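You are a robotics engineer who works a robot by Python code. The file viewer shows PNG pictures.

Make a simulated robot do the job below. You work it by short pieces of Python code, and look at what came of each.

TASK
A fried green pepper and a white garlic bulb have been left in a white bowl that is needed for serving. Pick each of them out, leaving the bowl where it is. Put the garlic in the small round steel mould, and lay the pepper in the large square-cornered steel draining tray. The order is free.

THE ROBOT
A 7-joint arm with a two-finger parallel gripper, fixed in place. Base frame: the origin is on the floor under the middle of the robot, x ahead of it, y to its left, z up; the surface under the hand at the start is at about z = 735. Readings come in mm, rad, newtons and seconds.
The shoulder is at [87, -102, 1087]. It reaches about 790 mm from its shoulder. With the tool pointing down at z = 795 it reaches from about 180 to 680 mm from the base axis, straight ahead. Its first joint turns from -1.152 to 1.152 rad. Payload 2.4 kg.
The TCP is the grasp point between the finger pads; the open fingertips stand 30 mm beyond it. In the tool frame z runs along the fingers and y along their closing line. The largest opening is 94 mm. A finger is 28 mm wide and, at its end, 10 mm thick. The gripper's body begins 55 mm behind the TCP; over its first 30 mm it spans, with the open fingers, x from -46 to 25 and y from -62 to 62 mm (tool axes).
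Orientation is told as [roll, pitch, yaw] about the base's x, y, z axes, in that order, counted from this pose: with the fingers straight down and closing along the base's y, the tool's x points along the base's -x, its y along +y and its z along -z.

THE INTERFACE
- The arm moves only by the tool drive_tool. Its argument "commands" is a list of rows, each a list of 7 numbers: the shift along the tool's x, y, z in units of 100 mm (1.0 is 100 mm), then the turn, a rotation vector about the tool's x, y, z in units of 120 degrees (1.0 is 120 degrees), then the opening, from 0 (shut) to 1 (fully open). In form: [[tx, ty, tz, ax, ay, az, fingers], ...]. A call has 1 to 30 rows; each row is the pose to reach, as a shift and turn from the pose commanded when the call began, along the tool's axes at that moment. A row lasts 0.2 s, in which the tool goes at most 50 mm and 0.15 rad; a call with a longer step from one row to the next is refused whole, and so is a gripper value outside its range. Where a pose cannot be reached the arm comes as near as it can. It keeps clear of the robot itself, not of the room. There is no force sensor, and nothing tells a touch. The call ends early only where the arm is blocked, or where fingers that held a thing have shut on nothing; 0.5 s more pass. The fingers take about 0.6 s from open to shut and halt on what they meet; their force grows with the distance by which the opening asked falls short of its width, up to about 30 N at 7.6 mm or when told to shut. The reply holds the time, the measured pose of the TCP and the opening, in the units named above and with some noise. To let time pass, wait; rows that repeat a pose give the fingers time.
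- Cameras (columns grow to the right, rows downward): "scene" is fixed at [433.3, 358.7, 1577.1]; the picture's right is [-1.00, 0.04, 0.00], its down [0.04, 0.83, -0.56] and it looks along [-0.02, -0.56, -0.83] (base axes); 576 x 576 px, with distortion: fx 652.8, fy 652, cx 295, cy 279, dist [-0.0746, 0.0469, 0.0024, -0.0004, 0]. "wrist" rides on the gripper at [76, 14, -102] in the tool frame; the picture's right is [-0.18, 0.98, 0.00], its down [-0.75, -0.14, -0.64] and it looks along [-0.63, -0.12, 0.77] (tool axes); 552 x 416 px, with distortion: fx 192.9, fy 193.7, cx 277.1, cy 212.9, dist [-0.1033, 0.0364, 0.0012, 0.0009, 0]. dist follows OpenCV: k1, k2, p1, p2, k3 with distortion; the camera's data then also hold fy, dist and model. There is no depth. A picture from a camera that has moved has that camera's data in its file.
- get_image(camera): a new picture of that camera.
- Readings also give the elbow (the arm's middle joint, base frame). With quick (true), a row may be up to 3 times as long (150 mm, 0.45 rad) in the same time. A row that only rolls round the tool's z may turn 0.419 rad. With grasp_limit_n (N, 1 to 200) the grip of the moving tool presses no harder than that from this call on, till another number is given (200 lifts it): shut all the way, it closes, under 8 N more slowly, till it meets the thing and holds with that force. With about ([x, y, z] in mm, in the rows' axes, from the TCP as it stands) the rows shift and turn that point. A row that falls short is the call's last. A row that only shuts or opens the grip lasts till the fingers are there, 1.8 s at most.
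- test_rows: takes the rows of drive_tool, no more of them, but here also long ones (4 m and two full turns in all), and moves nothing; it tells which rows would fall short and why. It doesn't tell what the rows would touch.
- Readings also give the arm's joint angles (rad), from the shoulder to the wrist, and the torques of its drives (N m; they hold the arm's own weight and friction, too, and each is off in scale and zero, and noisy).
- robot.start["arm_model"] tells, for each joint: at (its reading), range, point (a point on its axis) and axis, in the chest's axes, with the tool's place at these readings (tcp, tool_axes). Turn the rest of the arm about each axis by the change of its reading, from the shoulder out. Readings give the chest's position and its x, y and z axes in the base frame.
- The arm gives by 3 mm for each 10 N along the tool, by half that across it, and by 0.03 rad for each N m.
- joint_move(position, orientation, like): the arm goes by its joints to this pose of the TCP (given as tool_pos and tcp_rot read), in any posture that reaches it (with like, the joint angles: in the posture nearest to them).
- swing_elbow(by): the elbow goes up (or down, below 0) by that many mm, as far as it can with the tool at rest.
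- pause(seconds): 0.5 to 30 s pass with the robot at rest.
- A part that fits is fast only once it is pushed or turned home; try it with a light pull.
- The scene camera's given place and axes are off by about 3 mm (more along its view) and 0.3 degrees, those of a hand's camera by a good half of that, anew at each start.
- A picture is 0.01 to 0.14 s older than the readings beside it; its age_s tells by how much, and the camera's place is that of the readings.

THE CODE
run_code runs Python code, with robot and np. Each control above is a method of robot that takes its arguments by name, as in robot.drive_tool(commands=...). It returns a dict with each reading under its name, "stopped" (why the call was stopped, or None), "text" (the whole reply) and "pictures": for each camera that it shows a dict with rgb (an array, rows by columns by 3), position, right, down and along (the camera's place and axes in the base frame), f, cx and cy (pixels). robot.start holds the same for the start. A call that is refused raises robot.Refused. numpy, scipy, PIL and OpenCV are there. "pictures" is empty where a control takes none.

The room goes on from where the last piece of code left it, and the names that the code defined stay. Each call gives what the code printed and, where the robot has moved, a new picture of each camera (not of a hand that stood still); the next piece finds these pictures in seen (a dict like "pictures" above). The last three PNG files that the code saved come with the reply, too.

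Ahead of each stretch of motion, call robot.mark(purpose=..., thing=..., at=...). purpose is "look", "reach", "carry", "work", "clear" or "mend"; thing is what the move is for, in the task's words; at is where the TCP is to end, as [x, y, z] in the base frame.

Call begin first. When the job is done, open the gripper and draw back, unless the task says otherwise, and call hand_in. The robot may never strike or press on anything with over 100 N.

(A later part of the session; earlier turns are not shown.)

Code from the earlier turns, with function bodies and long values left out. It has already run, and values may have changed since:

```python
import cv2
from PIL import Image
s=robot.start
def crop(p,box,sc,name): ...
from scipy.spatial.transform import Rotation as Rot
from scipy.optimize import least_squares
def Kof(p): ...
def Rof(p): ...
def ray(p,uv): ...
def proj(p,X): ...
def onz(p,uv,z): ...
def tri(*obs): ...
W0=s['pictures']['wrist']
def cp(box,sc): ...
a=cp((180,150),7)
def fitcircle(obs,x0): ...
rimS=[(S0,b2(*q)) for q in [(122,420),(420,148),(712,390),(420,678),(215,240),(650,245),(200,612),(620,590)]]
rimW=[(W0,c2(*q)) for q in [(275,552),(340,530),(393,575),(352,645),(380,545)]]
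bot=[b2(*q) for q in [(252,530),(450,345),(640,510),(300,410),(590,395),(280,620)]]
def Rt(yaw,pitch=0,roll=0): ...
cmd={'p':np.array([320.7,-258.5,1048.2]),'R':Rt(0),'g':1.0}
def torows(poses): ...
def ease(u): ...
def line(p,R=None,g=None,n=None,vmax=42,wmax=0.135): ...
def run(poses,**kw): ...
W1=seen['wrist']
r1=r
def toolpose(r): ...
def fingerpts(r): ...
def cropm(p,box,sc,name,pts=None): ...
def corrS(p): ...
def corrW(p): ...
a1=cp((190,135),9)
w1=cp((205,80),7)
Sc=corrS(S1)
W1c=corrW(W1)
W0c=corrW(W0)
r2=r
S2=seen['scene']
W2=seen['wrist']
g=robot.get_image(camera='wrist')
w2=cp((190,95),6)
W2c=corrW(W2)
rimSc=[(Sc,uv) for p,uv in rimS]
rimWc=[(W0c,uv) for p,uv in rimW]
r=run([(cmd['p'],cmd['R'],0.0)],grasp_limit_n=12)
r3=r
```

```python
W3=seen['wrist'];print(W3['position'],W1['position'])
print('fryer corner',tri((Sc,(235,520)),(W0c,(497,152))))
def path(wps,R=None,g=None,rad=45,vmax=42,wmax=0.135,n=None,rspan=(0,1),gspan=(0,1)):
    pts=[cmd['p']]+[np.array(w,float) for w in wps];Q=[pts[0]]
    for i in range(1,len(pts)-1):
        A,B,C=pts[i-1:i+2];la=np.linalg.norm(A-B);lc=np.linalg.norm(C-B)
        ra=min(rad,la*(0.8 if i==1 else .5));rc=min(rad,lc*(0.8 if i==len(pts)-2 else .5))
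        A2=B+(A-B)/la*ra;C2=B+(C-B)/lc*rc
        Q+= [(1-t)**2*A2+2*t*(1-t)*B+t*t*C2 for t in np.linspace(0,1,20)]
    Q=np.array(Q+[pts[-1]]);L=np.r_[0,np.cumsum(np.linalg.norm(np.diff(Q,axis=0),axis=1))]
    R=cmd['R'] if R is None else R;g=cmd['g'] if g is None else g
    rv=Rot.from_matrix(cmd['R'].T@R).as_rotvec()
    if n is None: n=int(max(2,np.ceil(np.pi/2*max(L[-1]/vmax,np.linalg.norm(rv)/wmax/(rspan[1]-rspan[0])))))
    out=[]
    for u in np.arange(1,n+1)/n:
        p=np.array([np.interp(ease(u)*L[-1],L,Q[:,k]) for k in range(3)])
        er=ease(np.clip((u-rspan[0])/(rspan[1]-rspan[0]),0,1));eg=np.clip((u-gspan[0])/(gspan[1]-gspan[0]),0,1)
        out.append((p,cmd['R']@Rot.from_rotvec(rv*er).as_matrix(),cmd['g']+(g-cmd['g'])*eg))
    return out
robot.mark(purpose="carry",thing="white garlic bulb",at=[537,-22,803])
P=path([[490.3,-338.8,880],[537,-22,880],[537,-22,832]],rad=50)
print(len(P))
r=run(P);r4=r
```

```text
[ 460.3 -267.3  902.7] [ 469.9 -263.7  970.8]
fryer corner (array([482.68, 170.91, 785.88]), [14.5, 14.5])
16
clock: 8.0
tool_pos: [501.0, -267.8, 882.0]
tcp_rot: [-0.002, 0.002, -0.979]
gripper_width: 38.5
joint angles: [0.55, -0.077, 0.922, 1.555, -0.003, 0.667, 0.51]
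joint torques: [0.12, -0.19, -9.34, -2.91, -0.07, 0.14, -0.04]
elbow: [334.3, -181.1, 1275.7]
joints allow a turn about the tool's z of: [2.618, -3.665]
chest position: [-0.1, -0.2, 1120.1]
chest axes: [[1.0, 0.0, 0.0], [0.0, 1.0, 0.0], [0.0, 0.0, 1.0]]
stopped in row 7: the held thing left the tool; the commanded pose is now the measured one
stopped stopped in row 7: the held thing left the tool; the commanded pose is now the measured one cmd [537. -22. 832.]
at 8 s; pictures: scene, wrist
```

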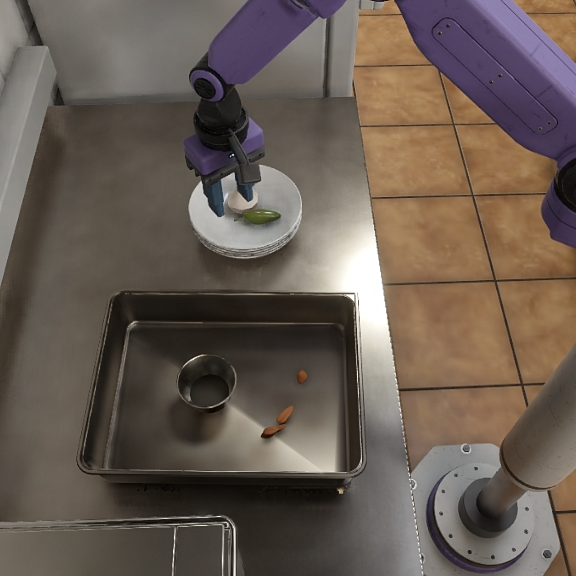

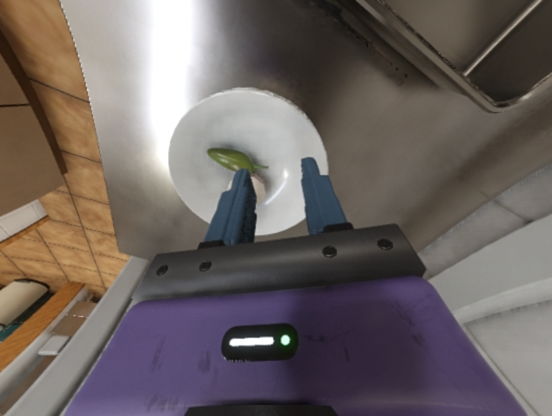

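```python
S4=seen['scene'];W4=seen['wrist']
cmd['p'],cmd['R']=toolpose(r4);cmd['g']=38.5/94
print(W4['position'],cmd['p']+cmd['R']@np.array([76,14,-102]))
for rr,W in((s,W0),(r1,W1),(r2,W2),(r3,W3),(r4,W4)):
    p,R=toolpose(rr);print(R.T@(W['position']-p),R.T@W['along']*100)
cropm(corrS(S4),(180,150,310,280),7,'a.png',fingerpts(r4))
cropm(corrW(W3),(190,95,370,255),6,'b.png',fingerpts(r3))
cropm(corrW(W4),(190,120,300,230),9,'c.png')
```

```text
[ 471.  -196.8  983.3] [ 470.51 -196.97  984.12]
[  75.87   14.95 -102.09] [-63.02 -11.94  76.74]
[  76.     15.04 -102.6 ] [-63.21 -11.9   76.57]
[ 76.65  15.04 -99.7 ] [-63.15 -11.82  76.63]
[ 76.65  15.04 -99.8 ] [-63.15 -11.82  76.64]
[  75.86   14.51 -101.18] [-62.94 -12.11  76.75]
at 8 s; pictures: a.png, b.png, c.png
```

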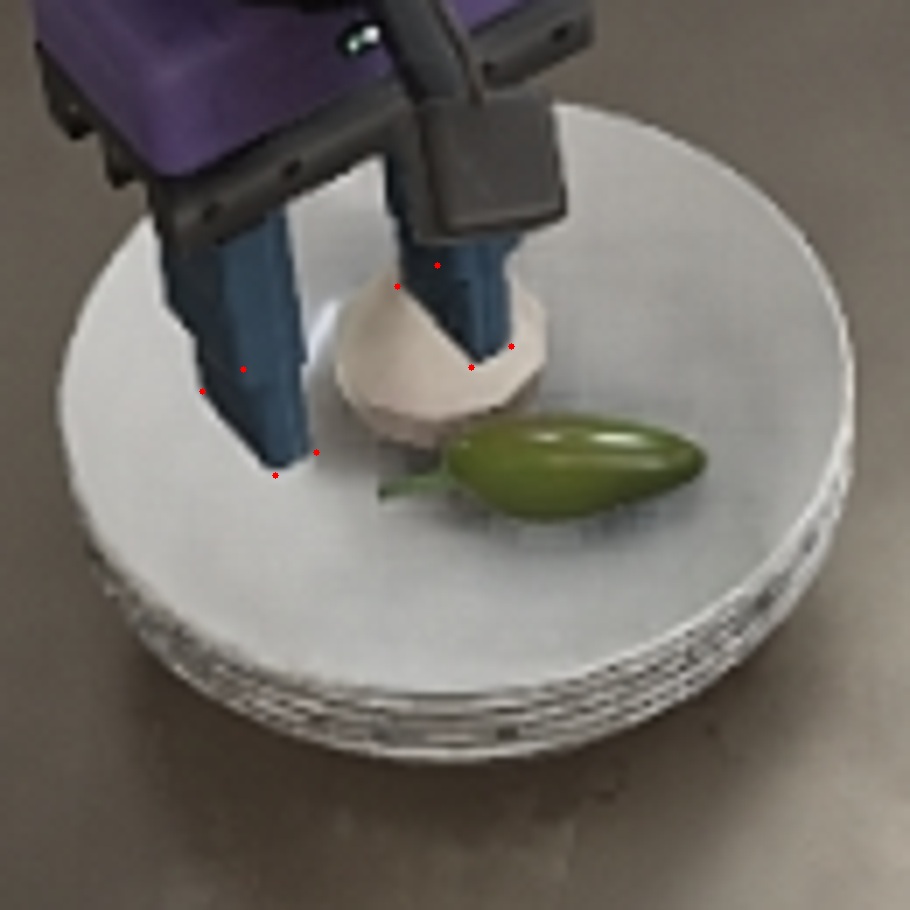

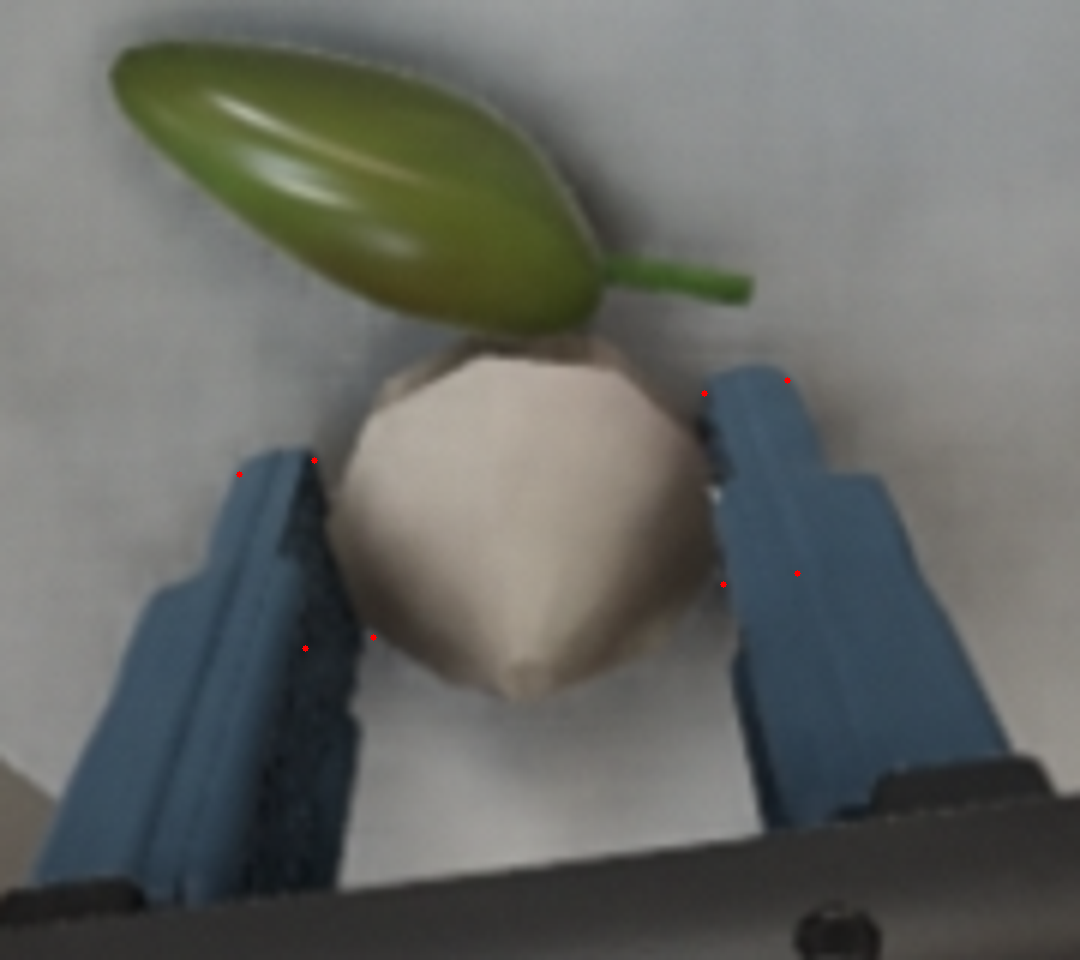

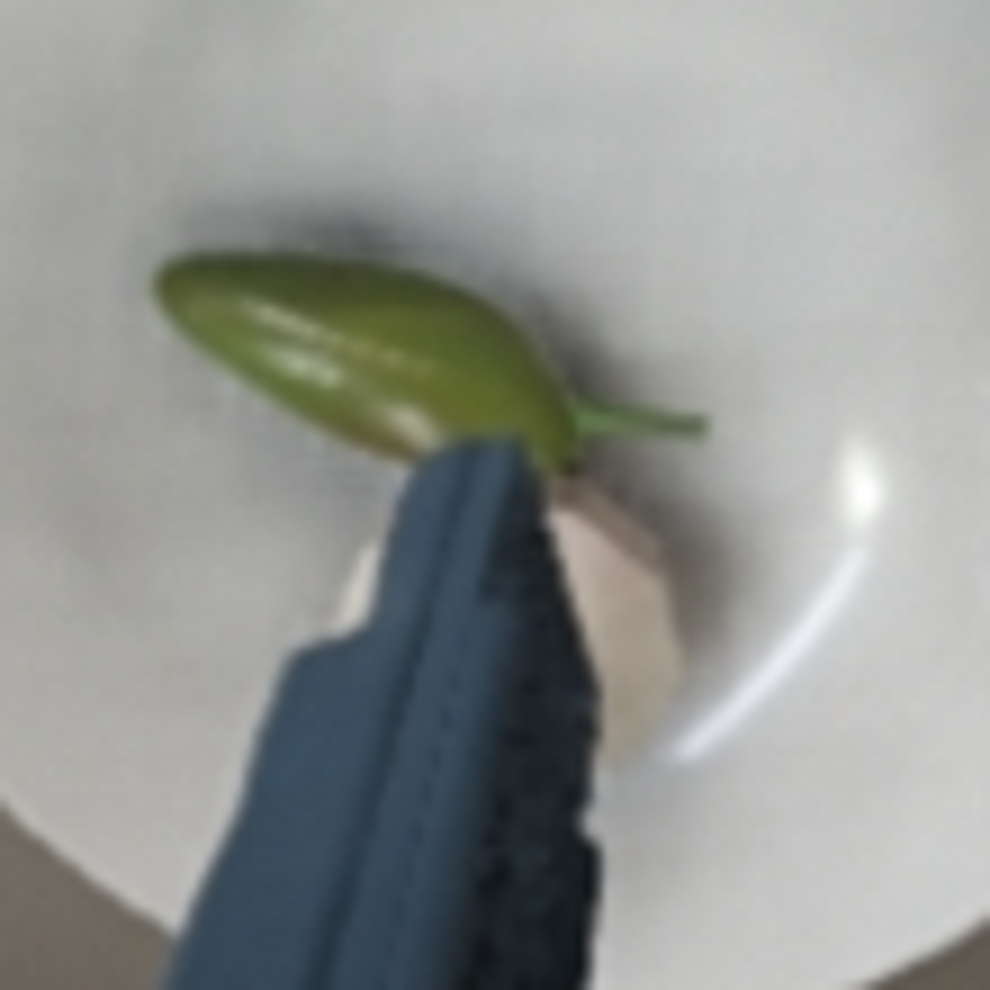

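```python
S4c=corrS(S4);w4=cp((190,120),9)
for q in [(335,365),(365,403),(432,420),(510,402),(546,355),(543,308),(345,315)]: print(onz(S4c,a(*q),777))
for q in [(655,570),(683,660),(660,735),(575,505)]: print('w',onz(corrW(W4),w4(*q),777))
for q in [(845,105),(865,250),(810,410),(722,530)]:
    P=onz(W1c,w1(*q),758);print('hl',P,np.hypot(P[0]-483.5,P[1]-311.8))
def enh(p,lo,hi,name,rings):
    g=cv2.GaussianBlur(p['rgb'].astype(np.float32).mean(2),(0,0),1.2)
    g=g-cv2.GaussianBlur(np.clip(g,120,255),(0,0),14)
    im=np.clip(128+g*22,0,255).astype(np.uint8);im=cv2.cvtColor(cv2.resize(im,None,fx=2,fy=2),cv2.COLOR_GRAY2RGB)
    t=np.linspace(0,2*np.pi,24)
    for rr,z,col in rings:
        for u,v in proj(p,np.c_[483.5+rr*np.cos(t),-311.8+rr*np.sin(t),0*t+z]): cv2.circle(im,(int(u*2+.5),int(v*2+.5)),2,col,-1)
    Image.fromarray(im).save(name)
enh(corrW(W3),0,0,'a.png',[(45,756,(255,0,0)),(60,762,(0,255,0))])
enh(W1c,0,0,'b.png',[(45,756,(255,0,0)),(60,762,(0,255,0))])
```

```text
[ 513.02 -333.83  777.  ]
[ 505.97 -322.06  777.  ]
[ 490.63 -316.28  777.  ]
[ 472.84 -320.84  777.  ]
[ 464.48 -334.63  777.  ]
[ 465.03 -349.05  777.  ]
[ 510.96 -349.01  777.  ]
w [ 501.22 -319.49  777.  ]
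w [ 510.07 -331.89  777.  ]
w [ 511.67 -345.67  777.  ]
w [ 487.78 -314.22  777.  ]
hl [ 522.16 -280.73  758.  ] 593.793483964495
hl [ 532.46 -298.07  758.  ] 611.8316249106315
hl [ 533.46 -322.8   758.  ] 636.5649208949303
hl [ 526.74 -345.56  758.  ] 658.7847802232303
at 8 s; pictures: a.png, b.png
```

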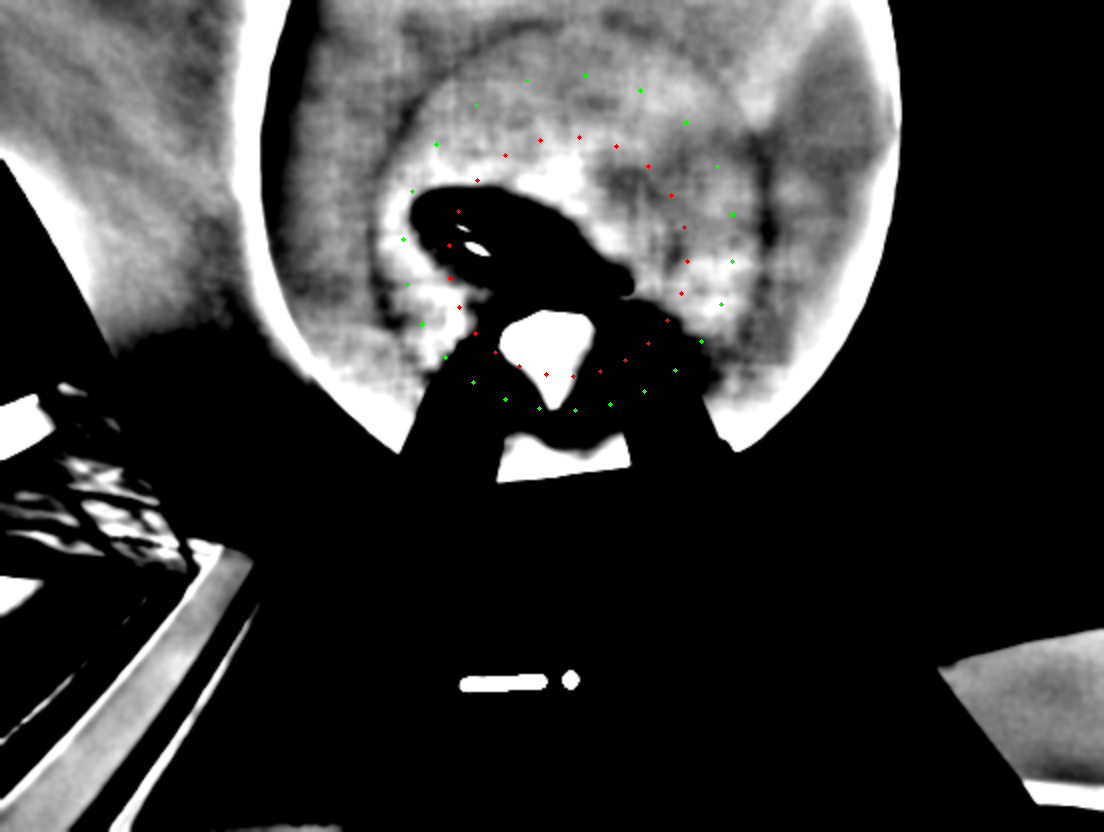

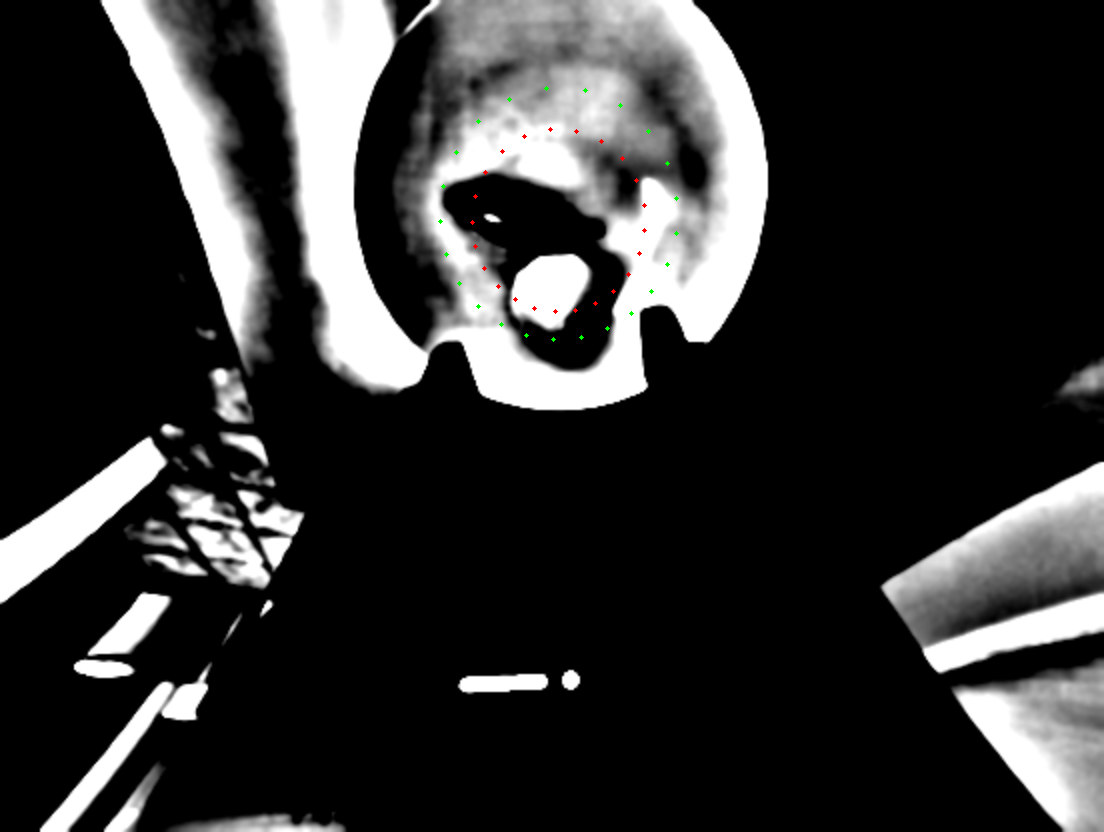

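```python
robot.mark(purpose="mend",thing="white garlic bulb",at=[487.5,-339,793])
def run(poses,**kw):
    r=robot.drive_tool(commands=torows(poses),**kw)
    cmd['p'],cmd['R'],cmd['g']=np.array(poses[-1][0],float),poses[-1][1],poses[-1][2]
    if r['stopped']: cmd['p'],cmd['R']=toolpose(r)
    print({k:r[k] for k in('clock','tool_pos','tcp_rot','gripper_width','joint angles','joint torques','stopped')},'cmd',cmd['p']);return r
r=run(path([[487.5,-339,846]],Rt(-90),60/94,gspan=(0,0.1)));r5=r
```

```text
{'clock': 10.0, 'tool_pos': [487.4, -340.0, 845.1], 'tcp_rot': [0.001, 0.0, -1.574], 'gripper_width': 59.7, 'joint angles': [0.565, 0.056, 1.082, 1.37, 0.002, 0.691, 0.951], 'joint torques': [-0.16, -0.65, -10.02, -2.98, -0.1, 0.13, -0.09], 'stopped': None} cmd [ 487.5 -339.   846. ]
at 10 s; pictures: scene, wrist
```

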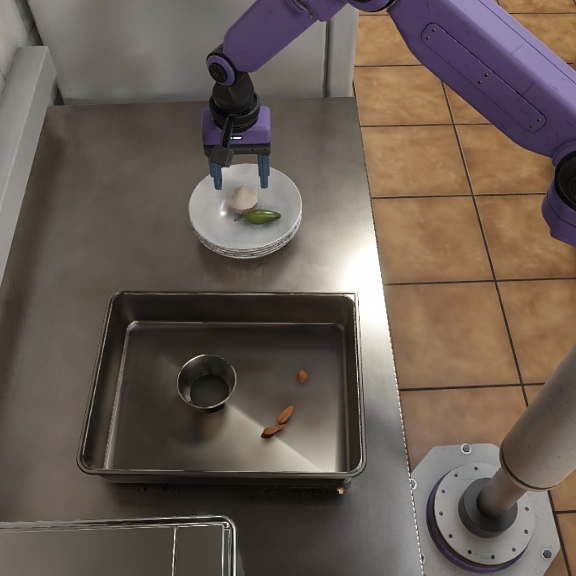

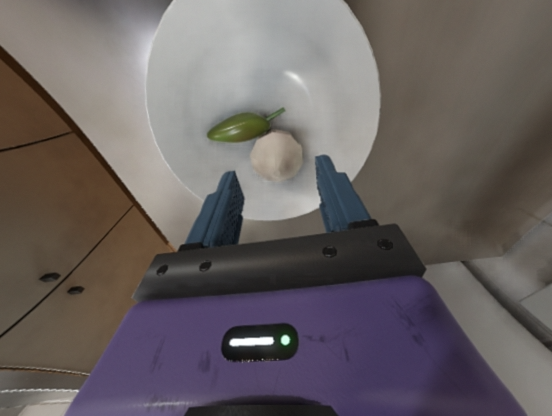

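```python
S5=seen['scene'];W5=seen['wrist']
p,R=toolpose(r5);print(R.T@(W5['position']-p))
cropm(corrS(S5),(190,135,300,245),9,'a.png',fingerpts(r5))
cropm(corrW(W5),(205,80,355,210),7,'b.png',fingerpts(r5))
```

```text
[  75.15   16.76 -102.08]
at 10 s; pictures: a.png, b.png
```

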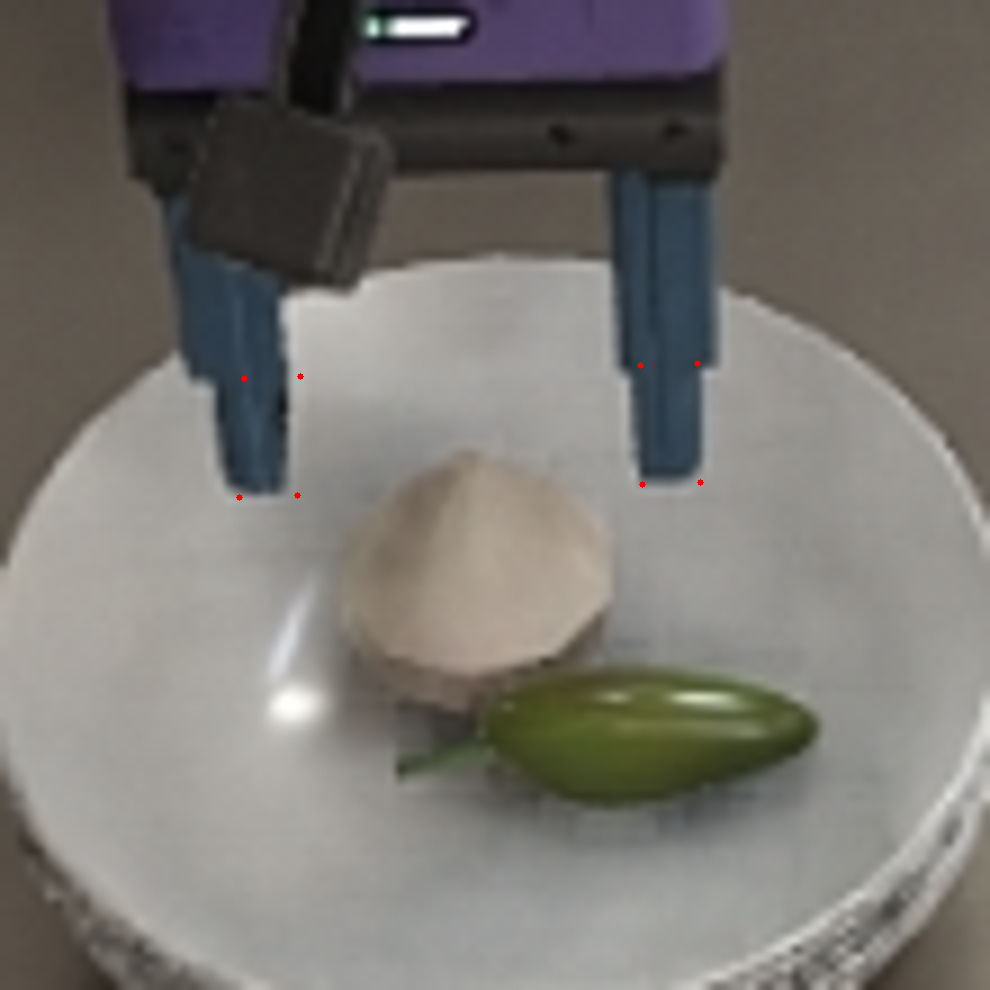

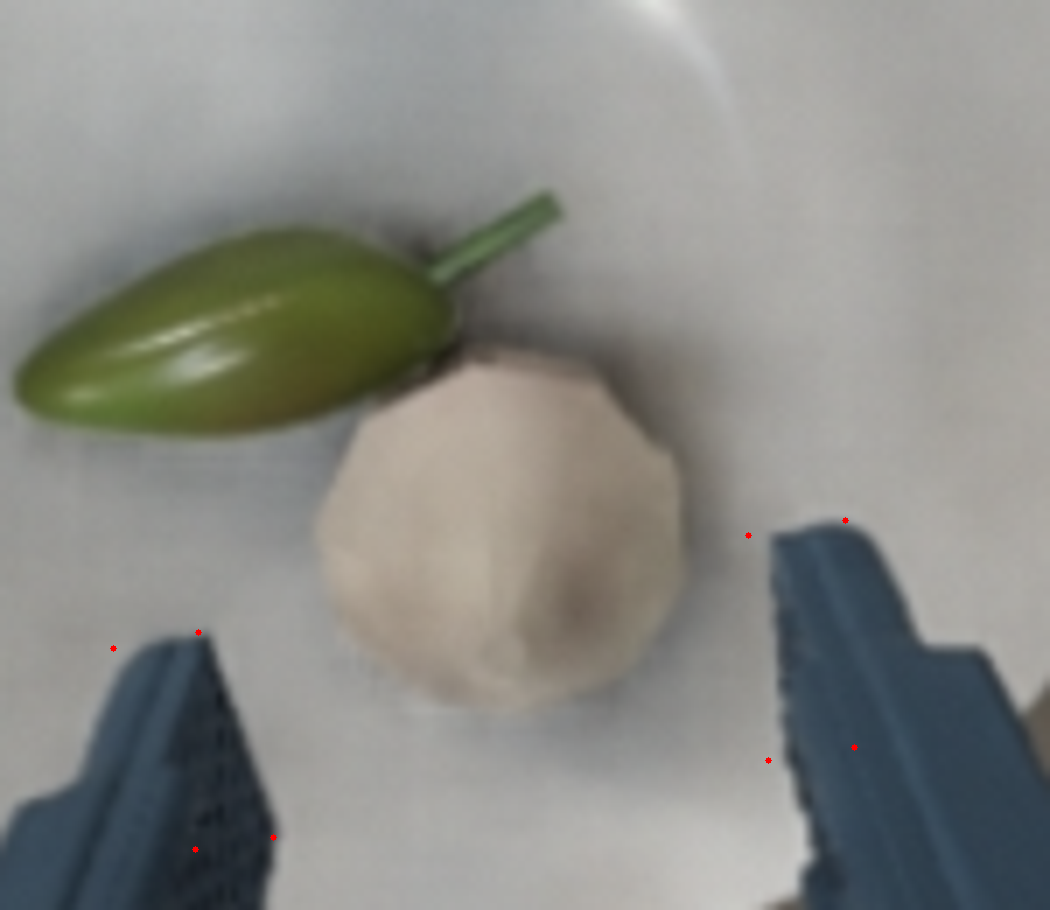

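```python
W5c=corrW(W5);S5c=corrS(S5)
V=[(312,535),(358,425),(470,363),(597,378),(675,460),(688,575),(632,672),(540,712),(425,700),(345,635)]
for z in (774,777,780):
    P=np.array([onz(W5c,w1(*q),z) for q in V]);ct=P.mean(0);print(z,ct,np.hypot(*(P-ct)[:,:2].T),np.degrees(np.arctan2((P-ct)[:,1],(P-ct)[:,0])))
for nm,qs,qw in [('gtip',(468,457),(505,655)),('v',(608,600),(312,535)),('v',(552,655),(358,425)),('v',(467,677),(470,363)),('v',(385,655),(597,378)),('v',(342,598),(675,460)),('ptip',(820,727),(14,388)),('pstem',(398,768),(556,202)),('pbase',(485,740),(440,285))]:
    print(nm,tri((S5c,a1(*qs)),(W5c,w1(*qw))))
print([onz(W5c,w1(*q),767) for q in [(100,432),(200,437),(300,420),(380,395),(290,228),(190,255)]])
```

```text
774 [ 488.26 -341.48  774.  ] [26.22 25.84 25.91 26.49 25.99 25.65 26.16 25.76 25.96 25.92] [ 163.36  125.85   88.44   52.58   19.28  -18.2   -55.87  -89.14 -127.67
 -162.02]
777 [ 488.54 -340.15  777.  ] [25.76 25.39 25.46 26.03 25.54 25.21 25.71 25.31 25.51 25.47] [ 163.36  125.85   88.44   52.58   19.28  -18.2   -55.87  -89.14 -127.67
 -162.02]
780 [ 488.82 -338.82  780.  ] [25.31 24.94 25.01 25.58 25.09 24.76 25.25 24.86 25.06 25.02] [ 163.36  125.85   88.44   52.58   19.28  -18.2   -55.87  -89.14 -127.67
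 -162.02]
gtip (array([ 488.65, -338.74,  808.97]), [0.6, 0.6])
v (array([ 464.73, -331.8 ,  778.54]), [0.6, 0.6])
v (array([ 474.67, -318.48,  779.52]), [0.6, 0.6])
v (array([ 489.83, -313.82,  779.58]), [0.4, 0.4])
v (array([ 504.48, -318.13,  781.13]), [0.1, 0.1])
v (array([ 512.18, -328.75,  784.57]), [0.1, 0.1])
ptip (array([ 428.41, -308.19,  768.66]), [0.3, 0.3])
pstem (array([ 502.78, -299.28,  772.5 ]), [0.0, 0.0])
pbase (array([ 487.3 , -306.23,  771.09]), [0.3, 0.3])
[array([ 437.21, -316.54,  767.  ]), array([ 450.39, -320.05,  767.  ]), array([ 464.39, -320.57,  767.  ]), array([ 475.76, -319.43,  767.  ]), array([ 469.85, -296.9 ,  767.  ]), array([ 456.6 , -297.39,  767.  ])]
at 10 s; pictures: none, as the robot has not moved
```

```python
robot.mark(purpose="mend",thing="white garlic bulb",at=[487.8,-339,793])
r=run(path([[487.8,-339,793]],n=5));r6=r
if not r['stopped']:
    r=run([(cmd['p'],cmd['R'],0.0)],grasp_limit_n=20);r7=r
```

```text
{'clock': 11.1, 'tool_pos': [487.1, -338.3, 799.3], 'tcp_rot': [0.01, -0.005, -1.571], 'gripper_width': 59.1, 'joint angles': [0.564, 0.059, 1.199, 1.326, 0.002, 0.606, 0.946], 'joint torques': [-0.72, -0.21, -3.38, -0.54, 0.2, -0.44, -0.03], 'stopped': None} cmd [ 487.8 -339.   793. ]
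{'clock': 12.2, 'tool_pos': [488.7, -341.0, 799.0], 'tcp_rot': [0.021, -0.007, -1.569], 'gripper_width': 48.6, 'joint angles': [0.562, 0.058, 1.203, 1.319, 0.01, 0.599, 0.941], 'joint torques': [1.4, 1.34, -3.61, 0.84, -0.37, 0.8, 0.08], 'stopped': None} cmd [ 487.8 -339.   793. ]
at 12 s; pictures: scene, wrist
```

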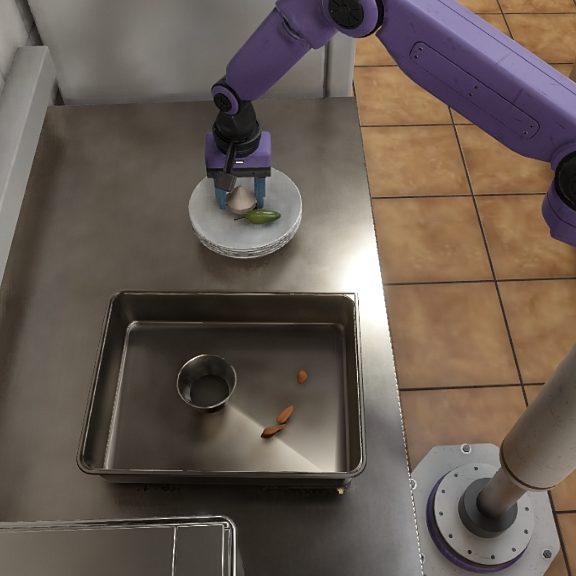

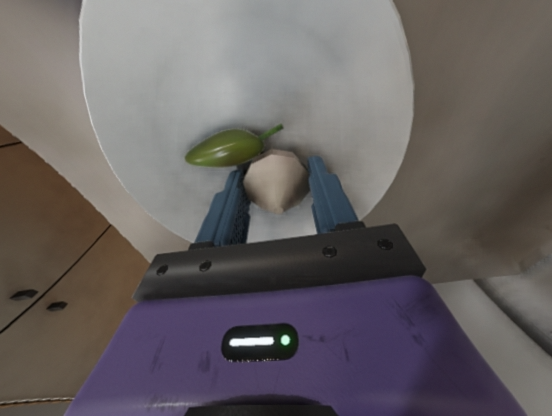

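```python
S7=seen['scene'];W7=seen['wrist']
p,R=toolpose(r);print(R.T@(W7['position']-p))
cropm(corrS(S7),(190,135,300,245),9,'a.png',fingerpts(r))
cropm(corrW(W7),(190,95,370,255),6,'b.png',fingerpts(r))
```

```text
[  77.36   17.18 -101.71]
at 12 s; pictures: a.png, b.png
```

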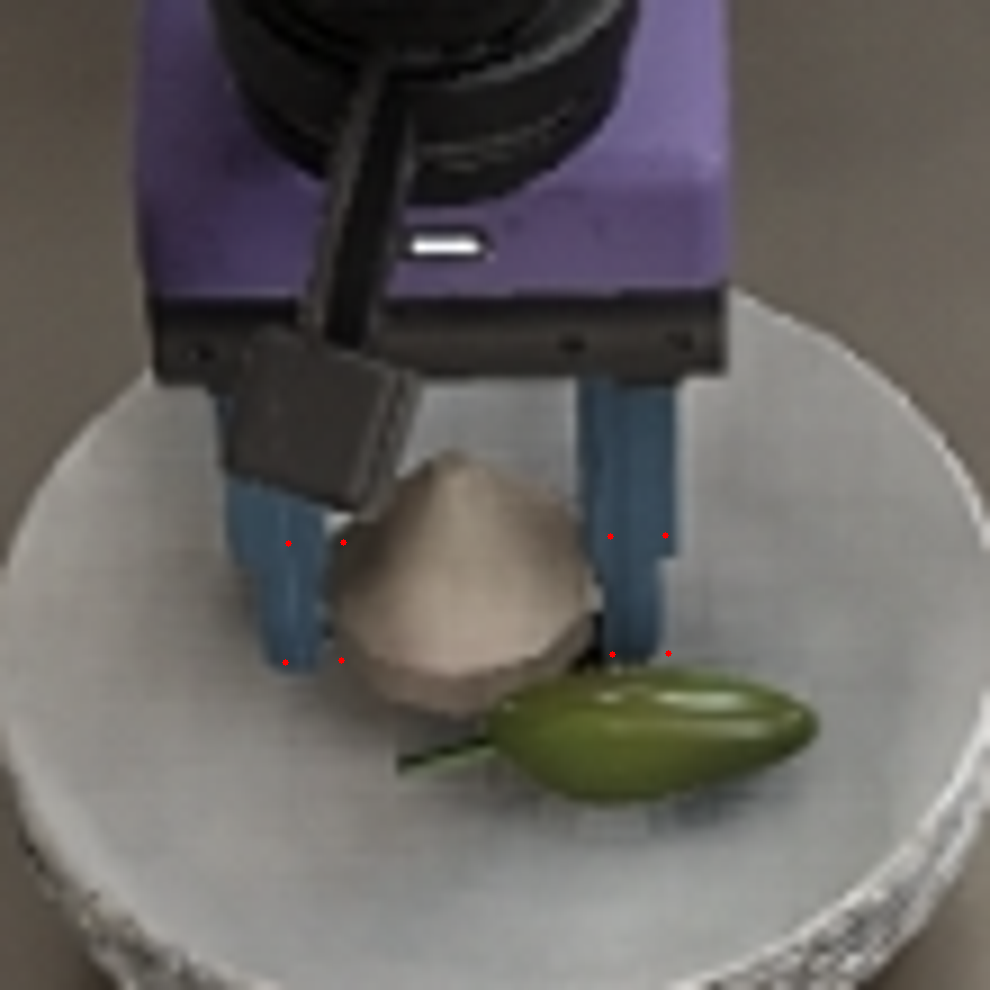

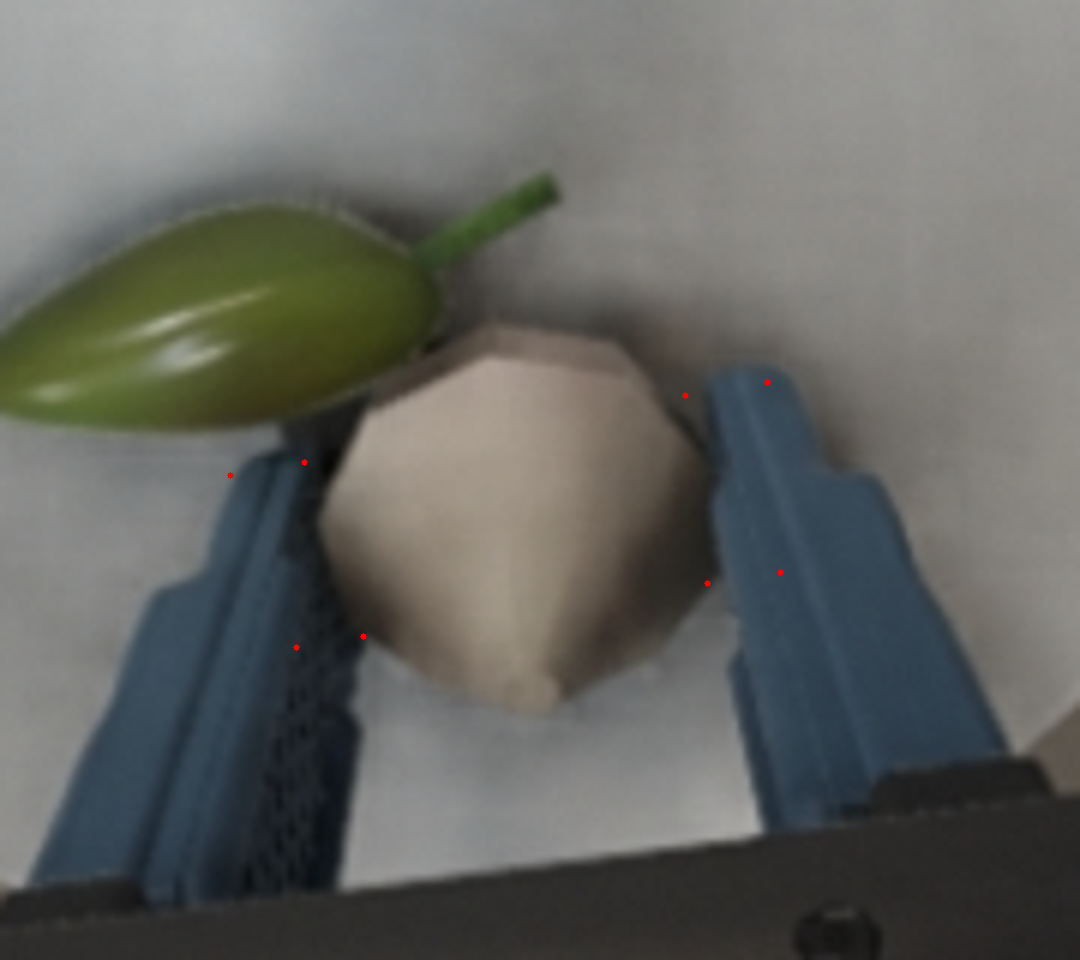

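```python
def toolcam(dx=0,dy=0):
    p,R=toolpose(s);q=dict(W0);q['position']=np.array([76,14.3,-102.]);
    for k in('right','down','along'): q[k]=R.T@W0[k]
    q['cx']+=dx;q['cy']+=dy;return q
T=toolcam()
def ony(p,uv,y):
    o,d=ray(p,uv);return o+d*(y-o[1])/d[1]
inv=lambda uv:((uv[0]-190+.5)*6-.5,(uv[1]-95+.5)*6-.5)
print([np.array(inv(uv)) for uv in proj(T,[[14,-24.3,30],[-14,-24.3,30],[14,24.3,30]])])
for dx in(0,0.7,1.4):
    T=toolcam(dx,-0.5)
    print(dx,'corners',ony(T,w2(312,450),-24.3),ony(T,w2(365,625),-24.3),'now',ony(T,w2(319,517),-24.3),'before',ony(T,w2(330,520),-24.4))
A=np.array(Image.fromarray(W3['rgb']).crop((225,140,335,225)).resize((990,765),Image.BICUBIC)).astype(float)
B=np.array(Image.fromarray(W7['rgb']).crop((225,140,335,225)).resize((990,765),Image.BICUBIC)).astype(float)
Image.fromarray((255*(A/200).clip(0,1)**.6).astype(np.uint8)).save('a.png');Image.fromarray((255*(B/200).clip(0,1)**.6).astype(np.uint8)).save('b.png')
```

```text
[array([316.36, 452.67]), array([374.78, 629.43]), array([700.83, 384.82])]
0 corners [ 14.93 -24.3   28.15] [-10.61 -24.3   25.75] now [  8.91 -24.3   21.89] before [  5.85 -24.4   26.26]
0.7 corners [ 15.84 -24.3   26.43] [ -9.26 -24.3   23.91] now [  9.89 -24.3   20.27] before [  6.9  -24.4   24.52]
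1.4 corners [ 16.72 -24.3   24.76] [ -7.94 -24.3   22.12] now [ 10.84 -24.3   18.69] before [  7.93 -24.4   22.83]
at 12 s; pictures: a.png, b.png
```

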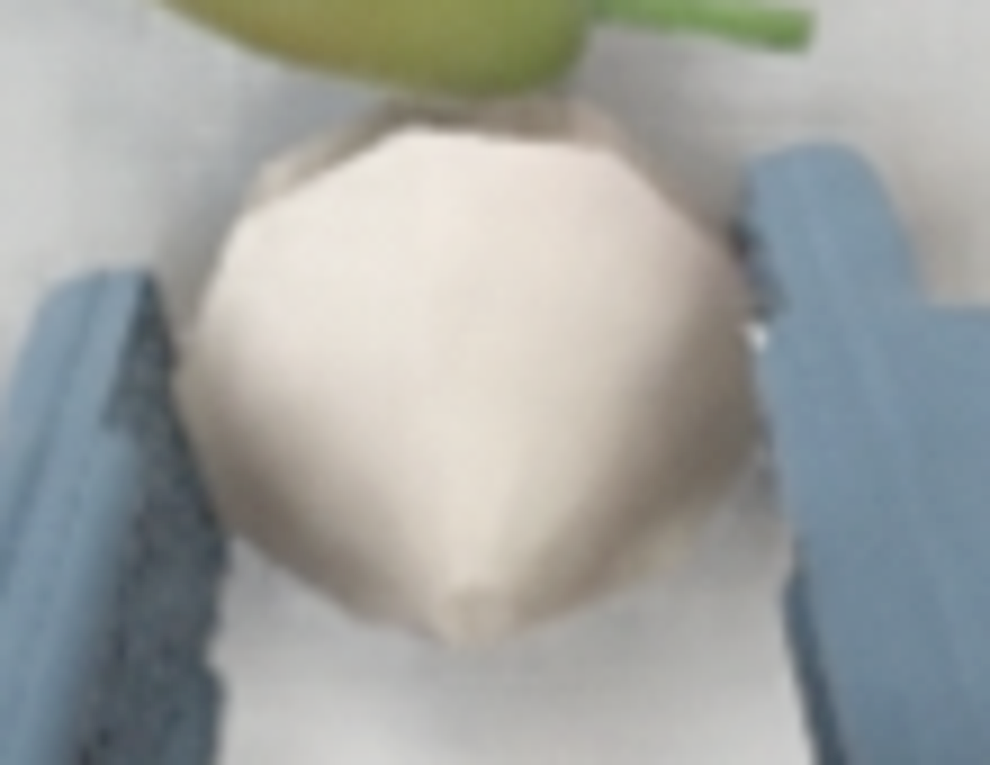

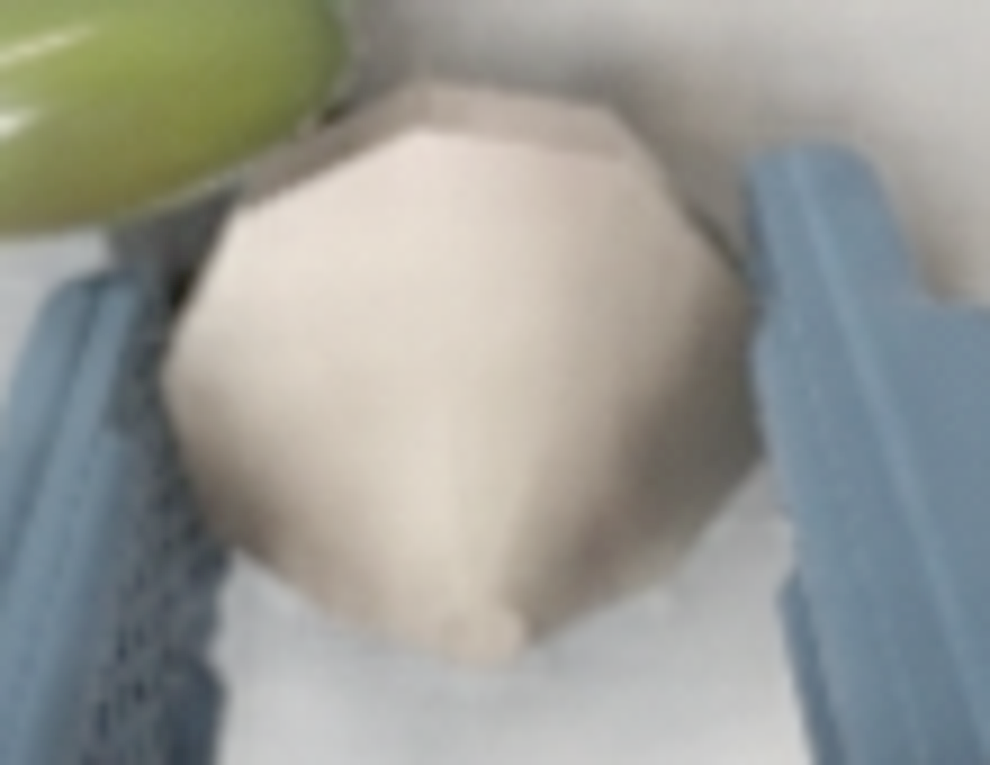

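```python
robot.mark(purpose="carry",thing="white garlic bulb",at=[537,-22,804])
r=run(path([[487.8,-339,822]],n=5));r8=r
```

```text
{'clock': 13.4, 'tool_pos': [487.2, -338.2, 822.2], 'tcp_rot': [0.0, 0.0, -1.571], 'gripper_width': 48.6, 'joint angles': [0.557, 0.063, 1.136, 1.353, -0.002, 0.651, 0.953], 'joint torques': [-0.17, -0.43, -10.17, -2.97, -0.02, 0.11, -0.02], 'stopped': None} cmd [ 487.8 -339.   822. ]
at 13 s; pictures: scene, wrist
```

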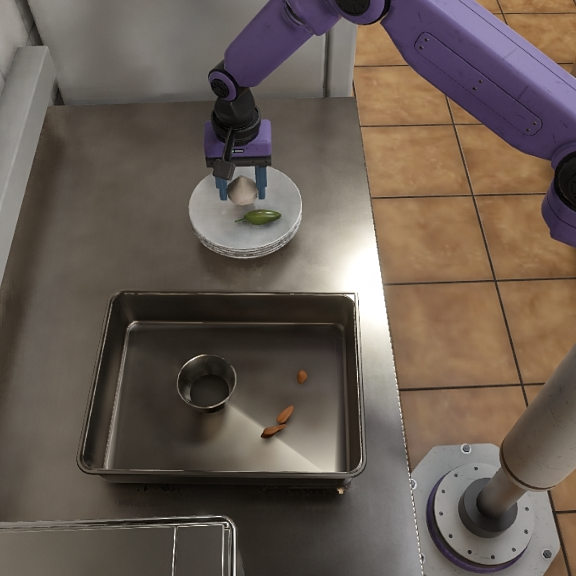

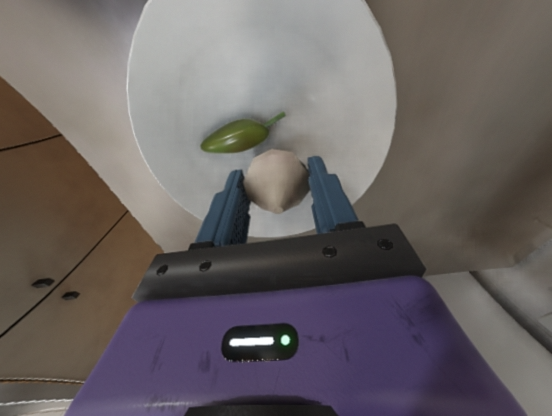

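```python
W8=seen['wrist'];S8=seen['scene']
def gcrop(W,name):
    B=np.array(Image.fromarray(W['rgb']).crop((225,140,335,225)).resize((990,765),Image.BICUBIC)).astype(float)
    Image.fromarray((255*(B/200).clip(0,1)**.6).astype(np.uint8)).save(name)
gcrop(W8,'b.png');cropm(corrS(S8),(190,135,300,245),9,'a.png',fingerpts(r))
```

```text
at 13 s; pictures: b.png, a.png
```

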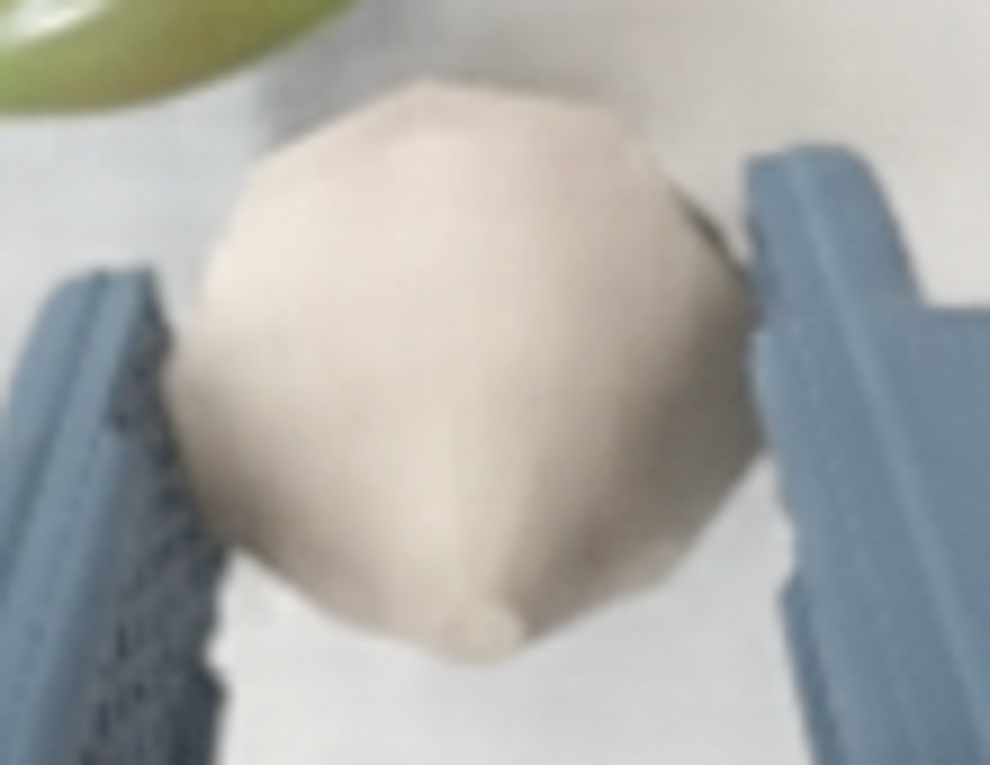

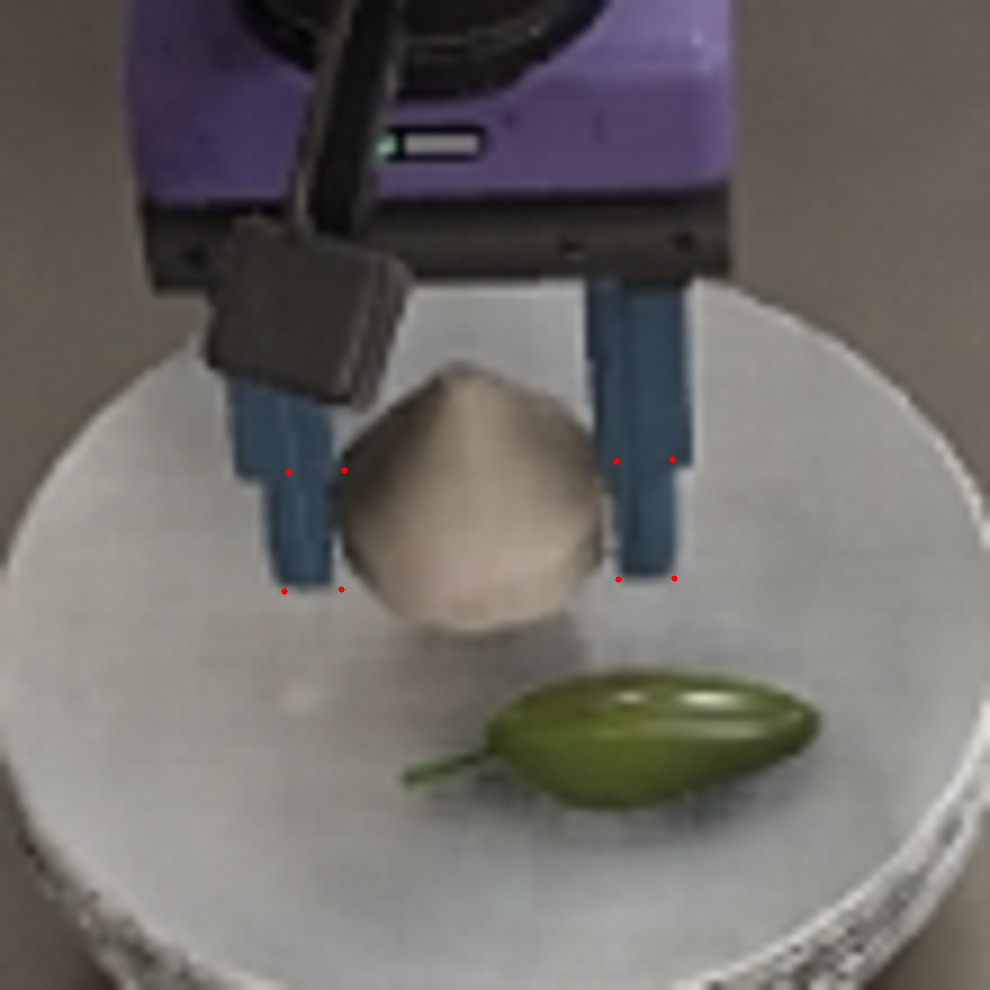

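```python
robot.mark(purpose="carry",thing="white garlic bulb",at=[537,-22,804])
P=path([[487.8,-332,880],[537,-22,880],[537,-22,834]],rad=45,vmax=38)
print(len(P),robot.test_rows(commands=torows(P))['text'])
r=run(P);r9=r
```

```text
17 every row is in reach
{'clock': 17.1, 'tool_pos': [536.2, -21.4, 832.7], 'tcp_rot': [0.0, 0.001, -1.571], 'gripper_width': 48.6, 'joint angles': [0.093, -0.066, 0.986, 1.686, -0.002, 0.468, 1.548], 'joint torques': [0.37, -0.22, -9.56, -2.22, -0.01, 0.05, -0.09], 'stopped': None} cmd [537. -22. 834.]
at 17 s; pictures: scene, wrist
```

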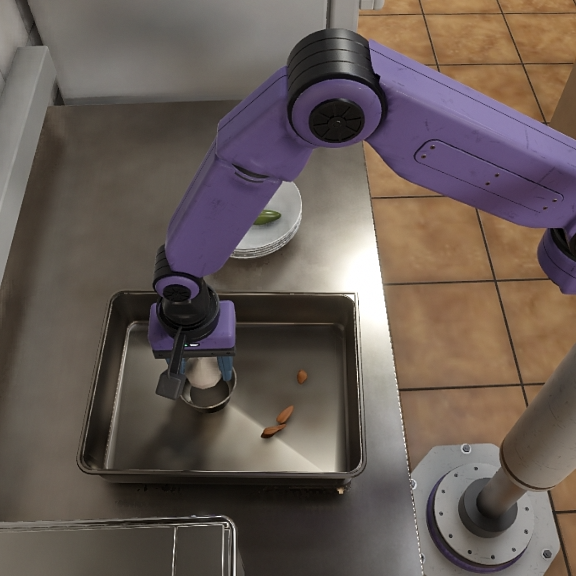

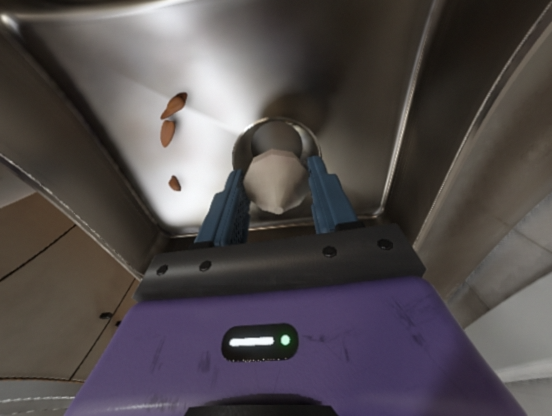

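```python
W9=seen['wrist'];S9=seen['scene']
p,R=toolpose(r9);print(R.T@(W9['position']-p))
t=np.linspace(0,2*np.pi,25)
ring=np.c_[537.2+39.2*np.cos(t),-22.2+39.2*np.sin(t),0*t+773.5]
cropm(corrW(W9),(205,80,355,210),7,'b.png',np.r_[ring,fingerpts(r9)])
cropm(corrS(S9),(155,330,255,430),10,'a.png',np.r_[ring,fingerpts(r9)])
```

```text
[  75.11   15.98 -102.32]
at 17 s; pictures: b.png, a.png
```

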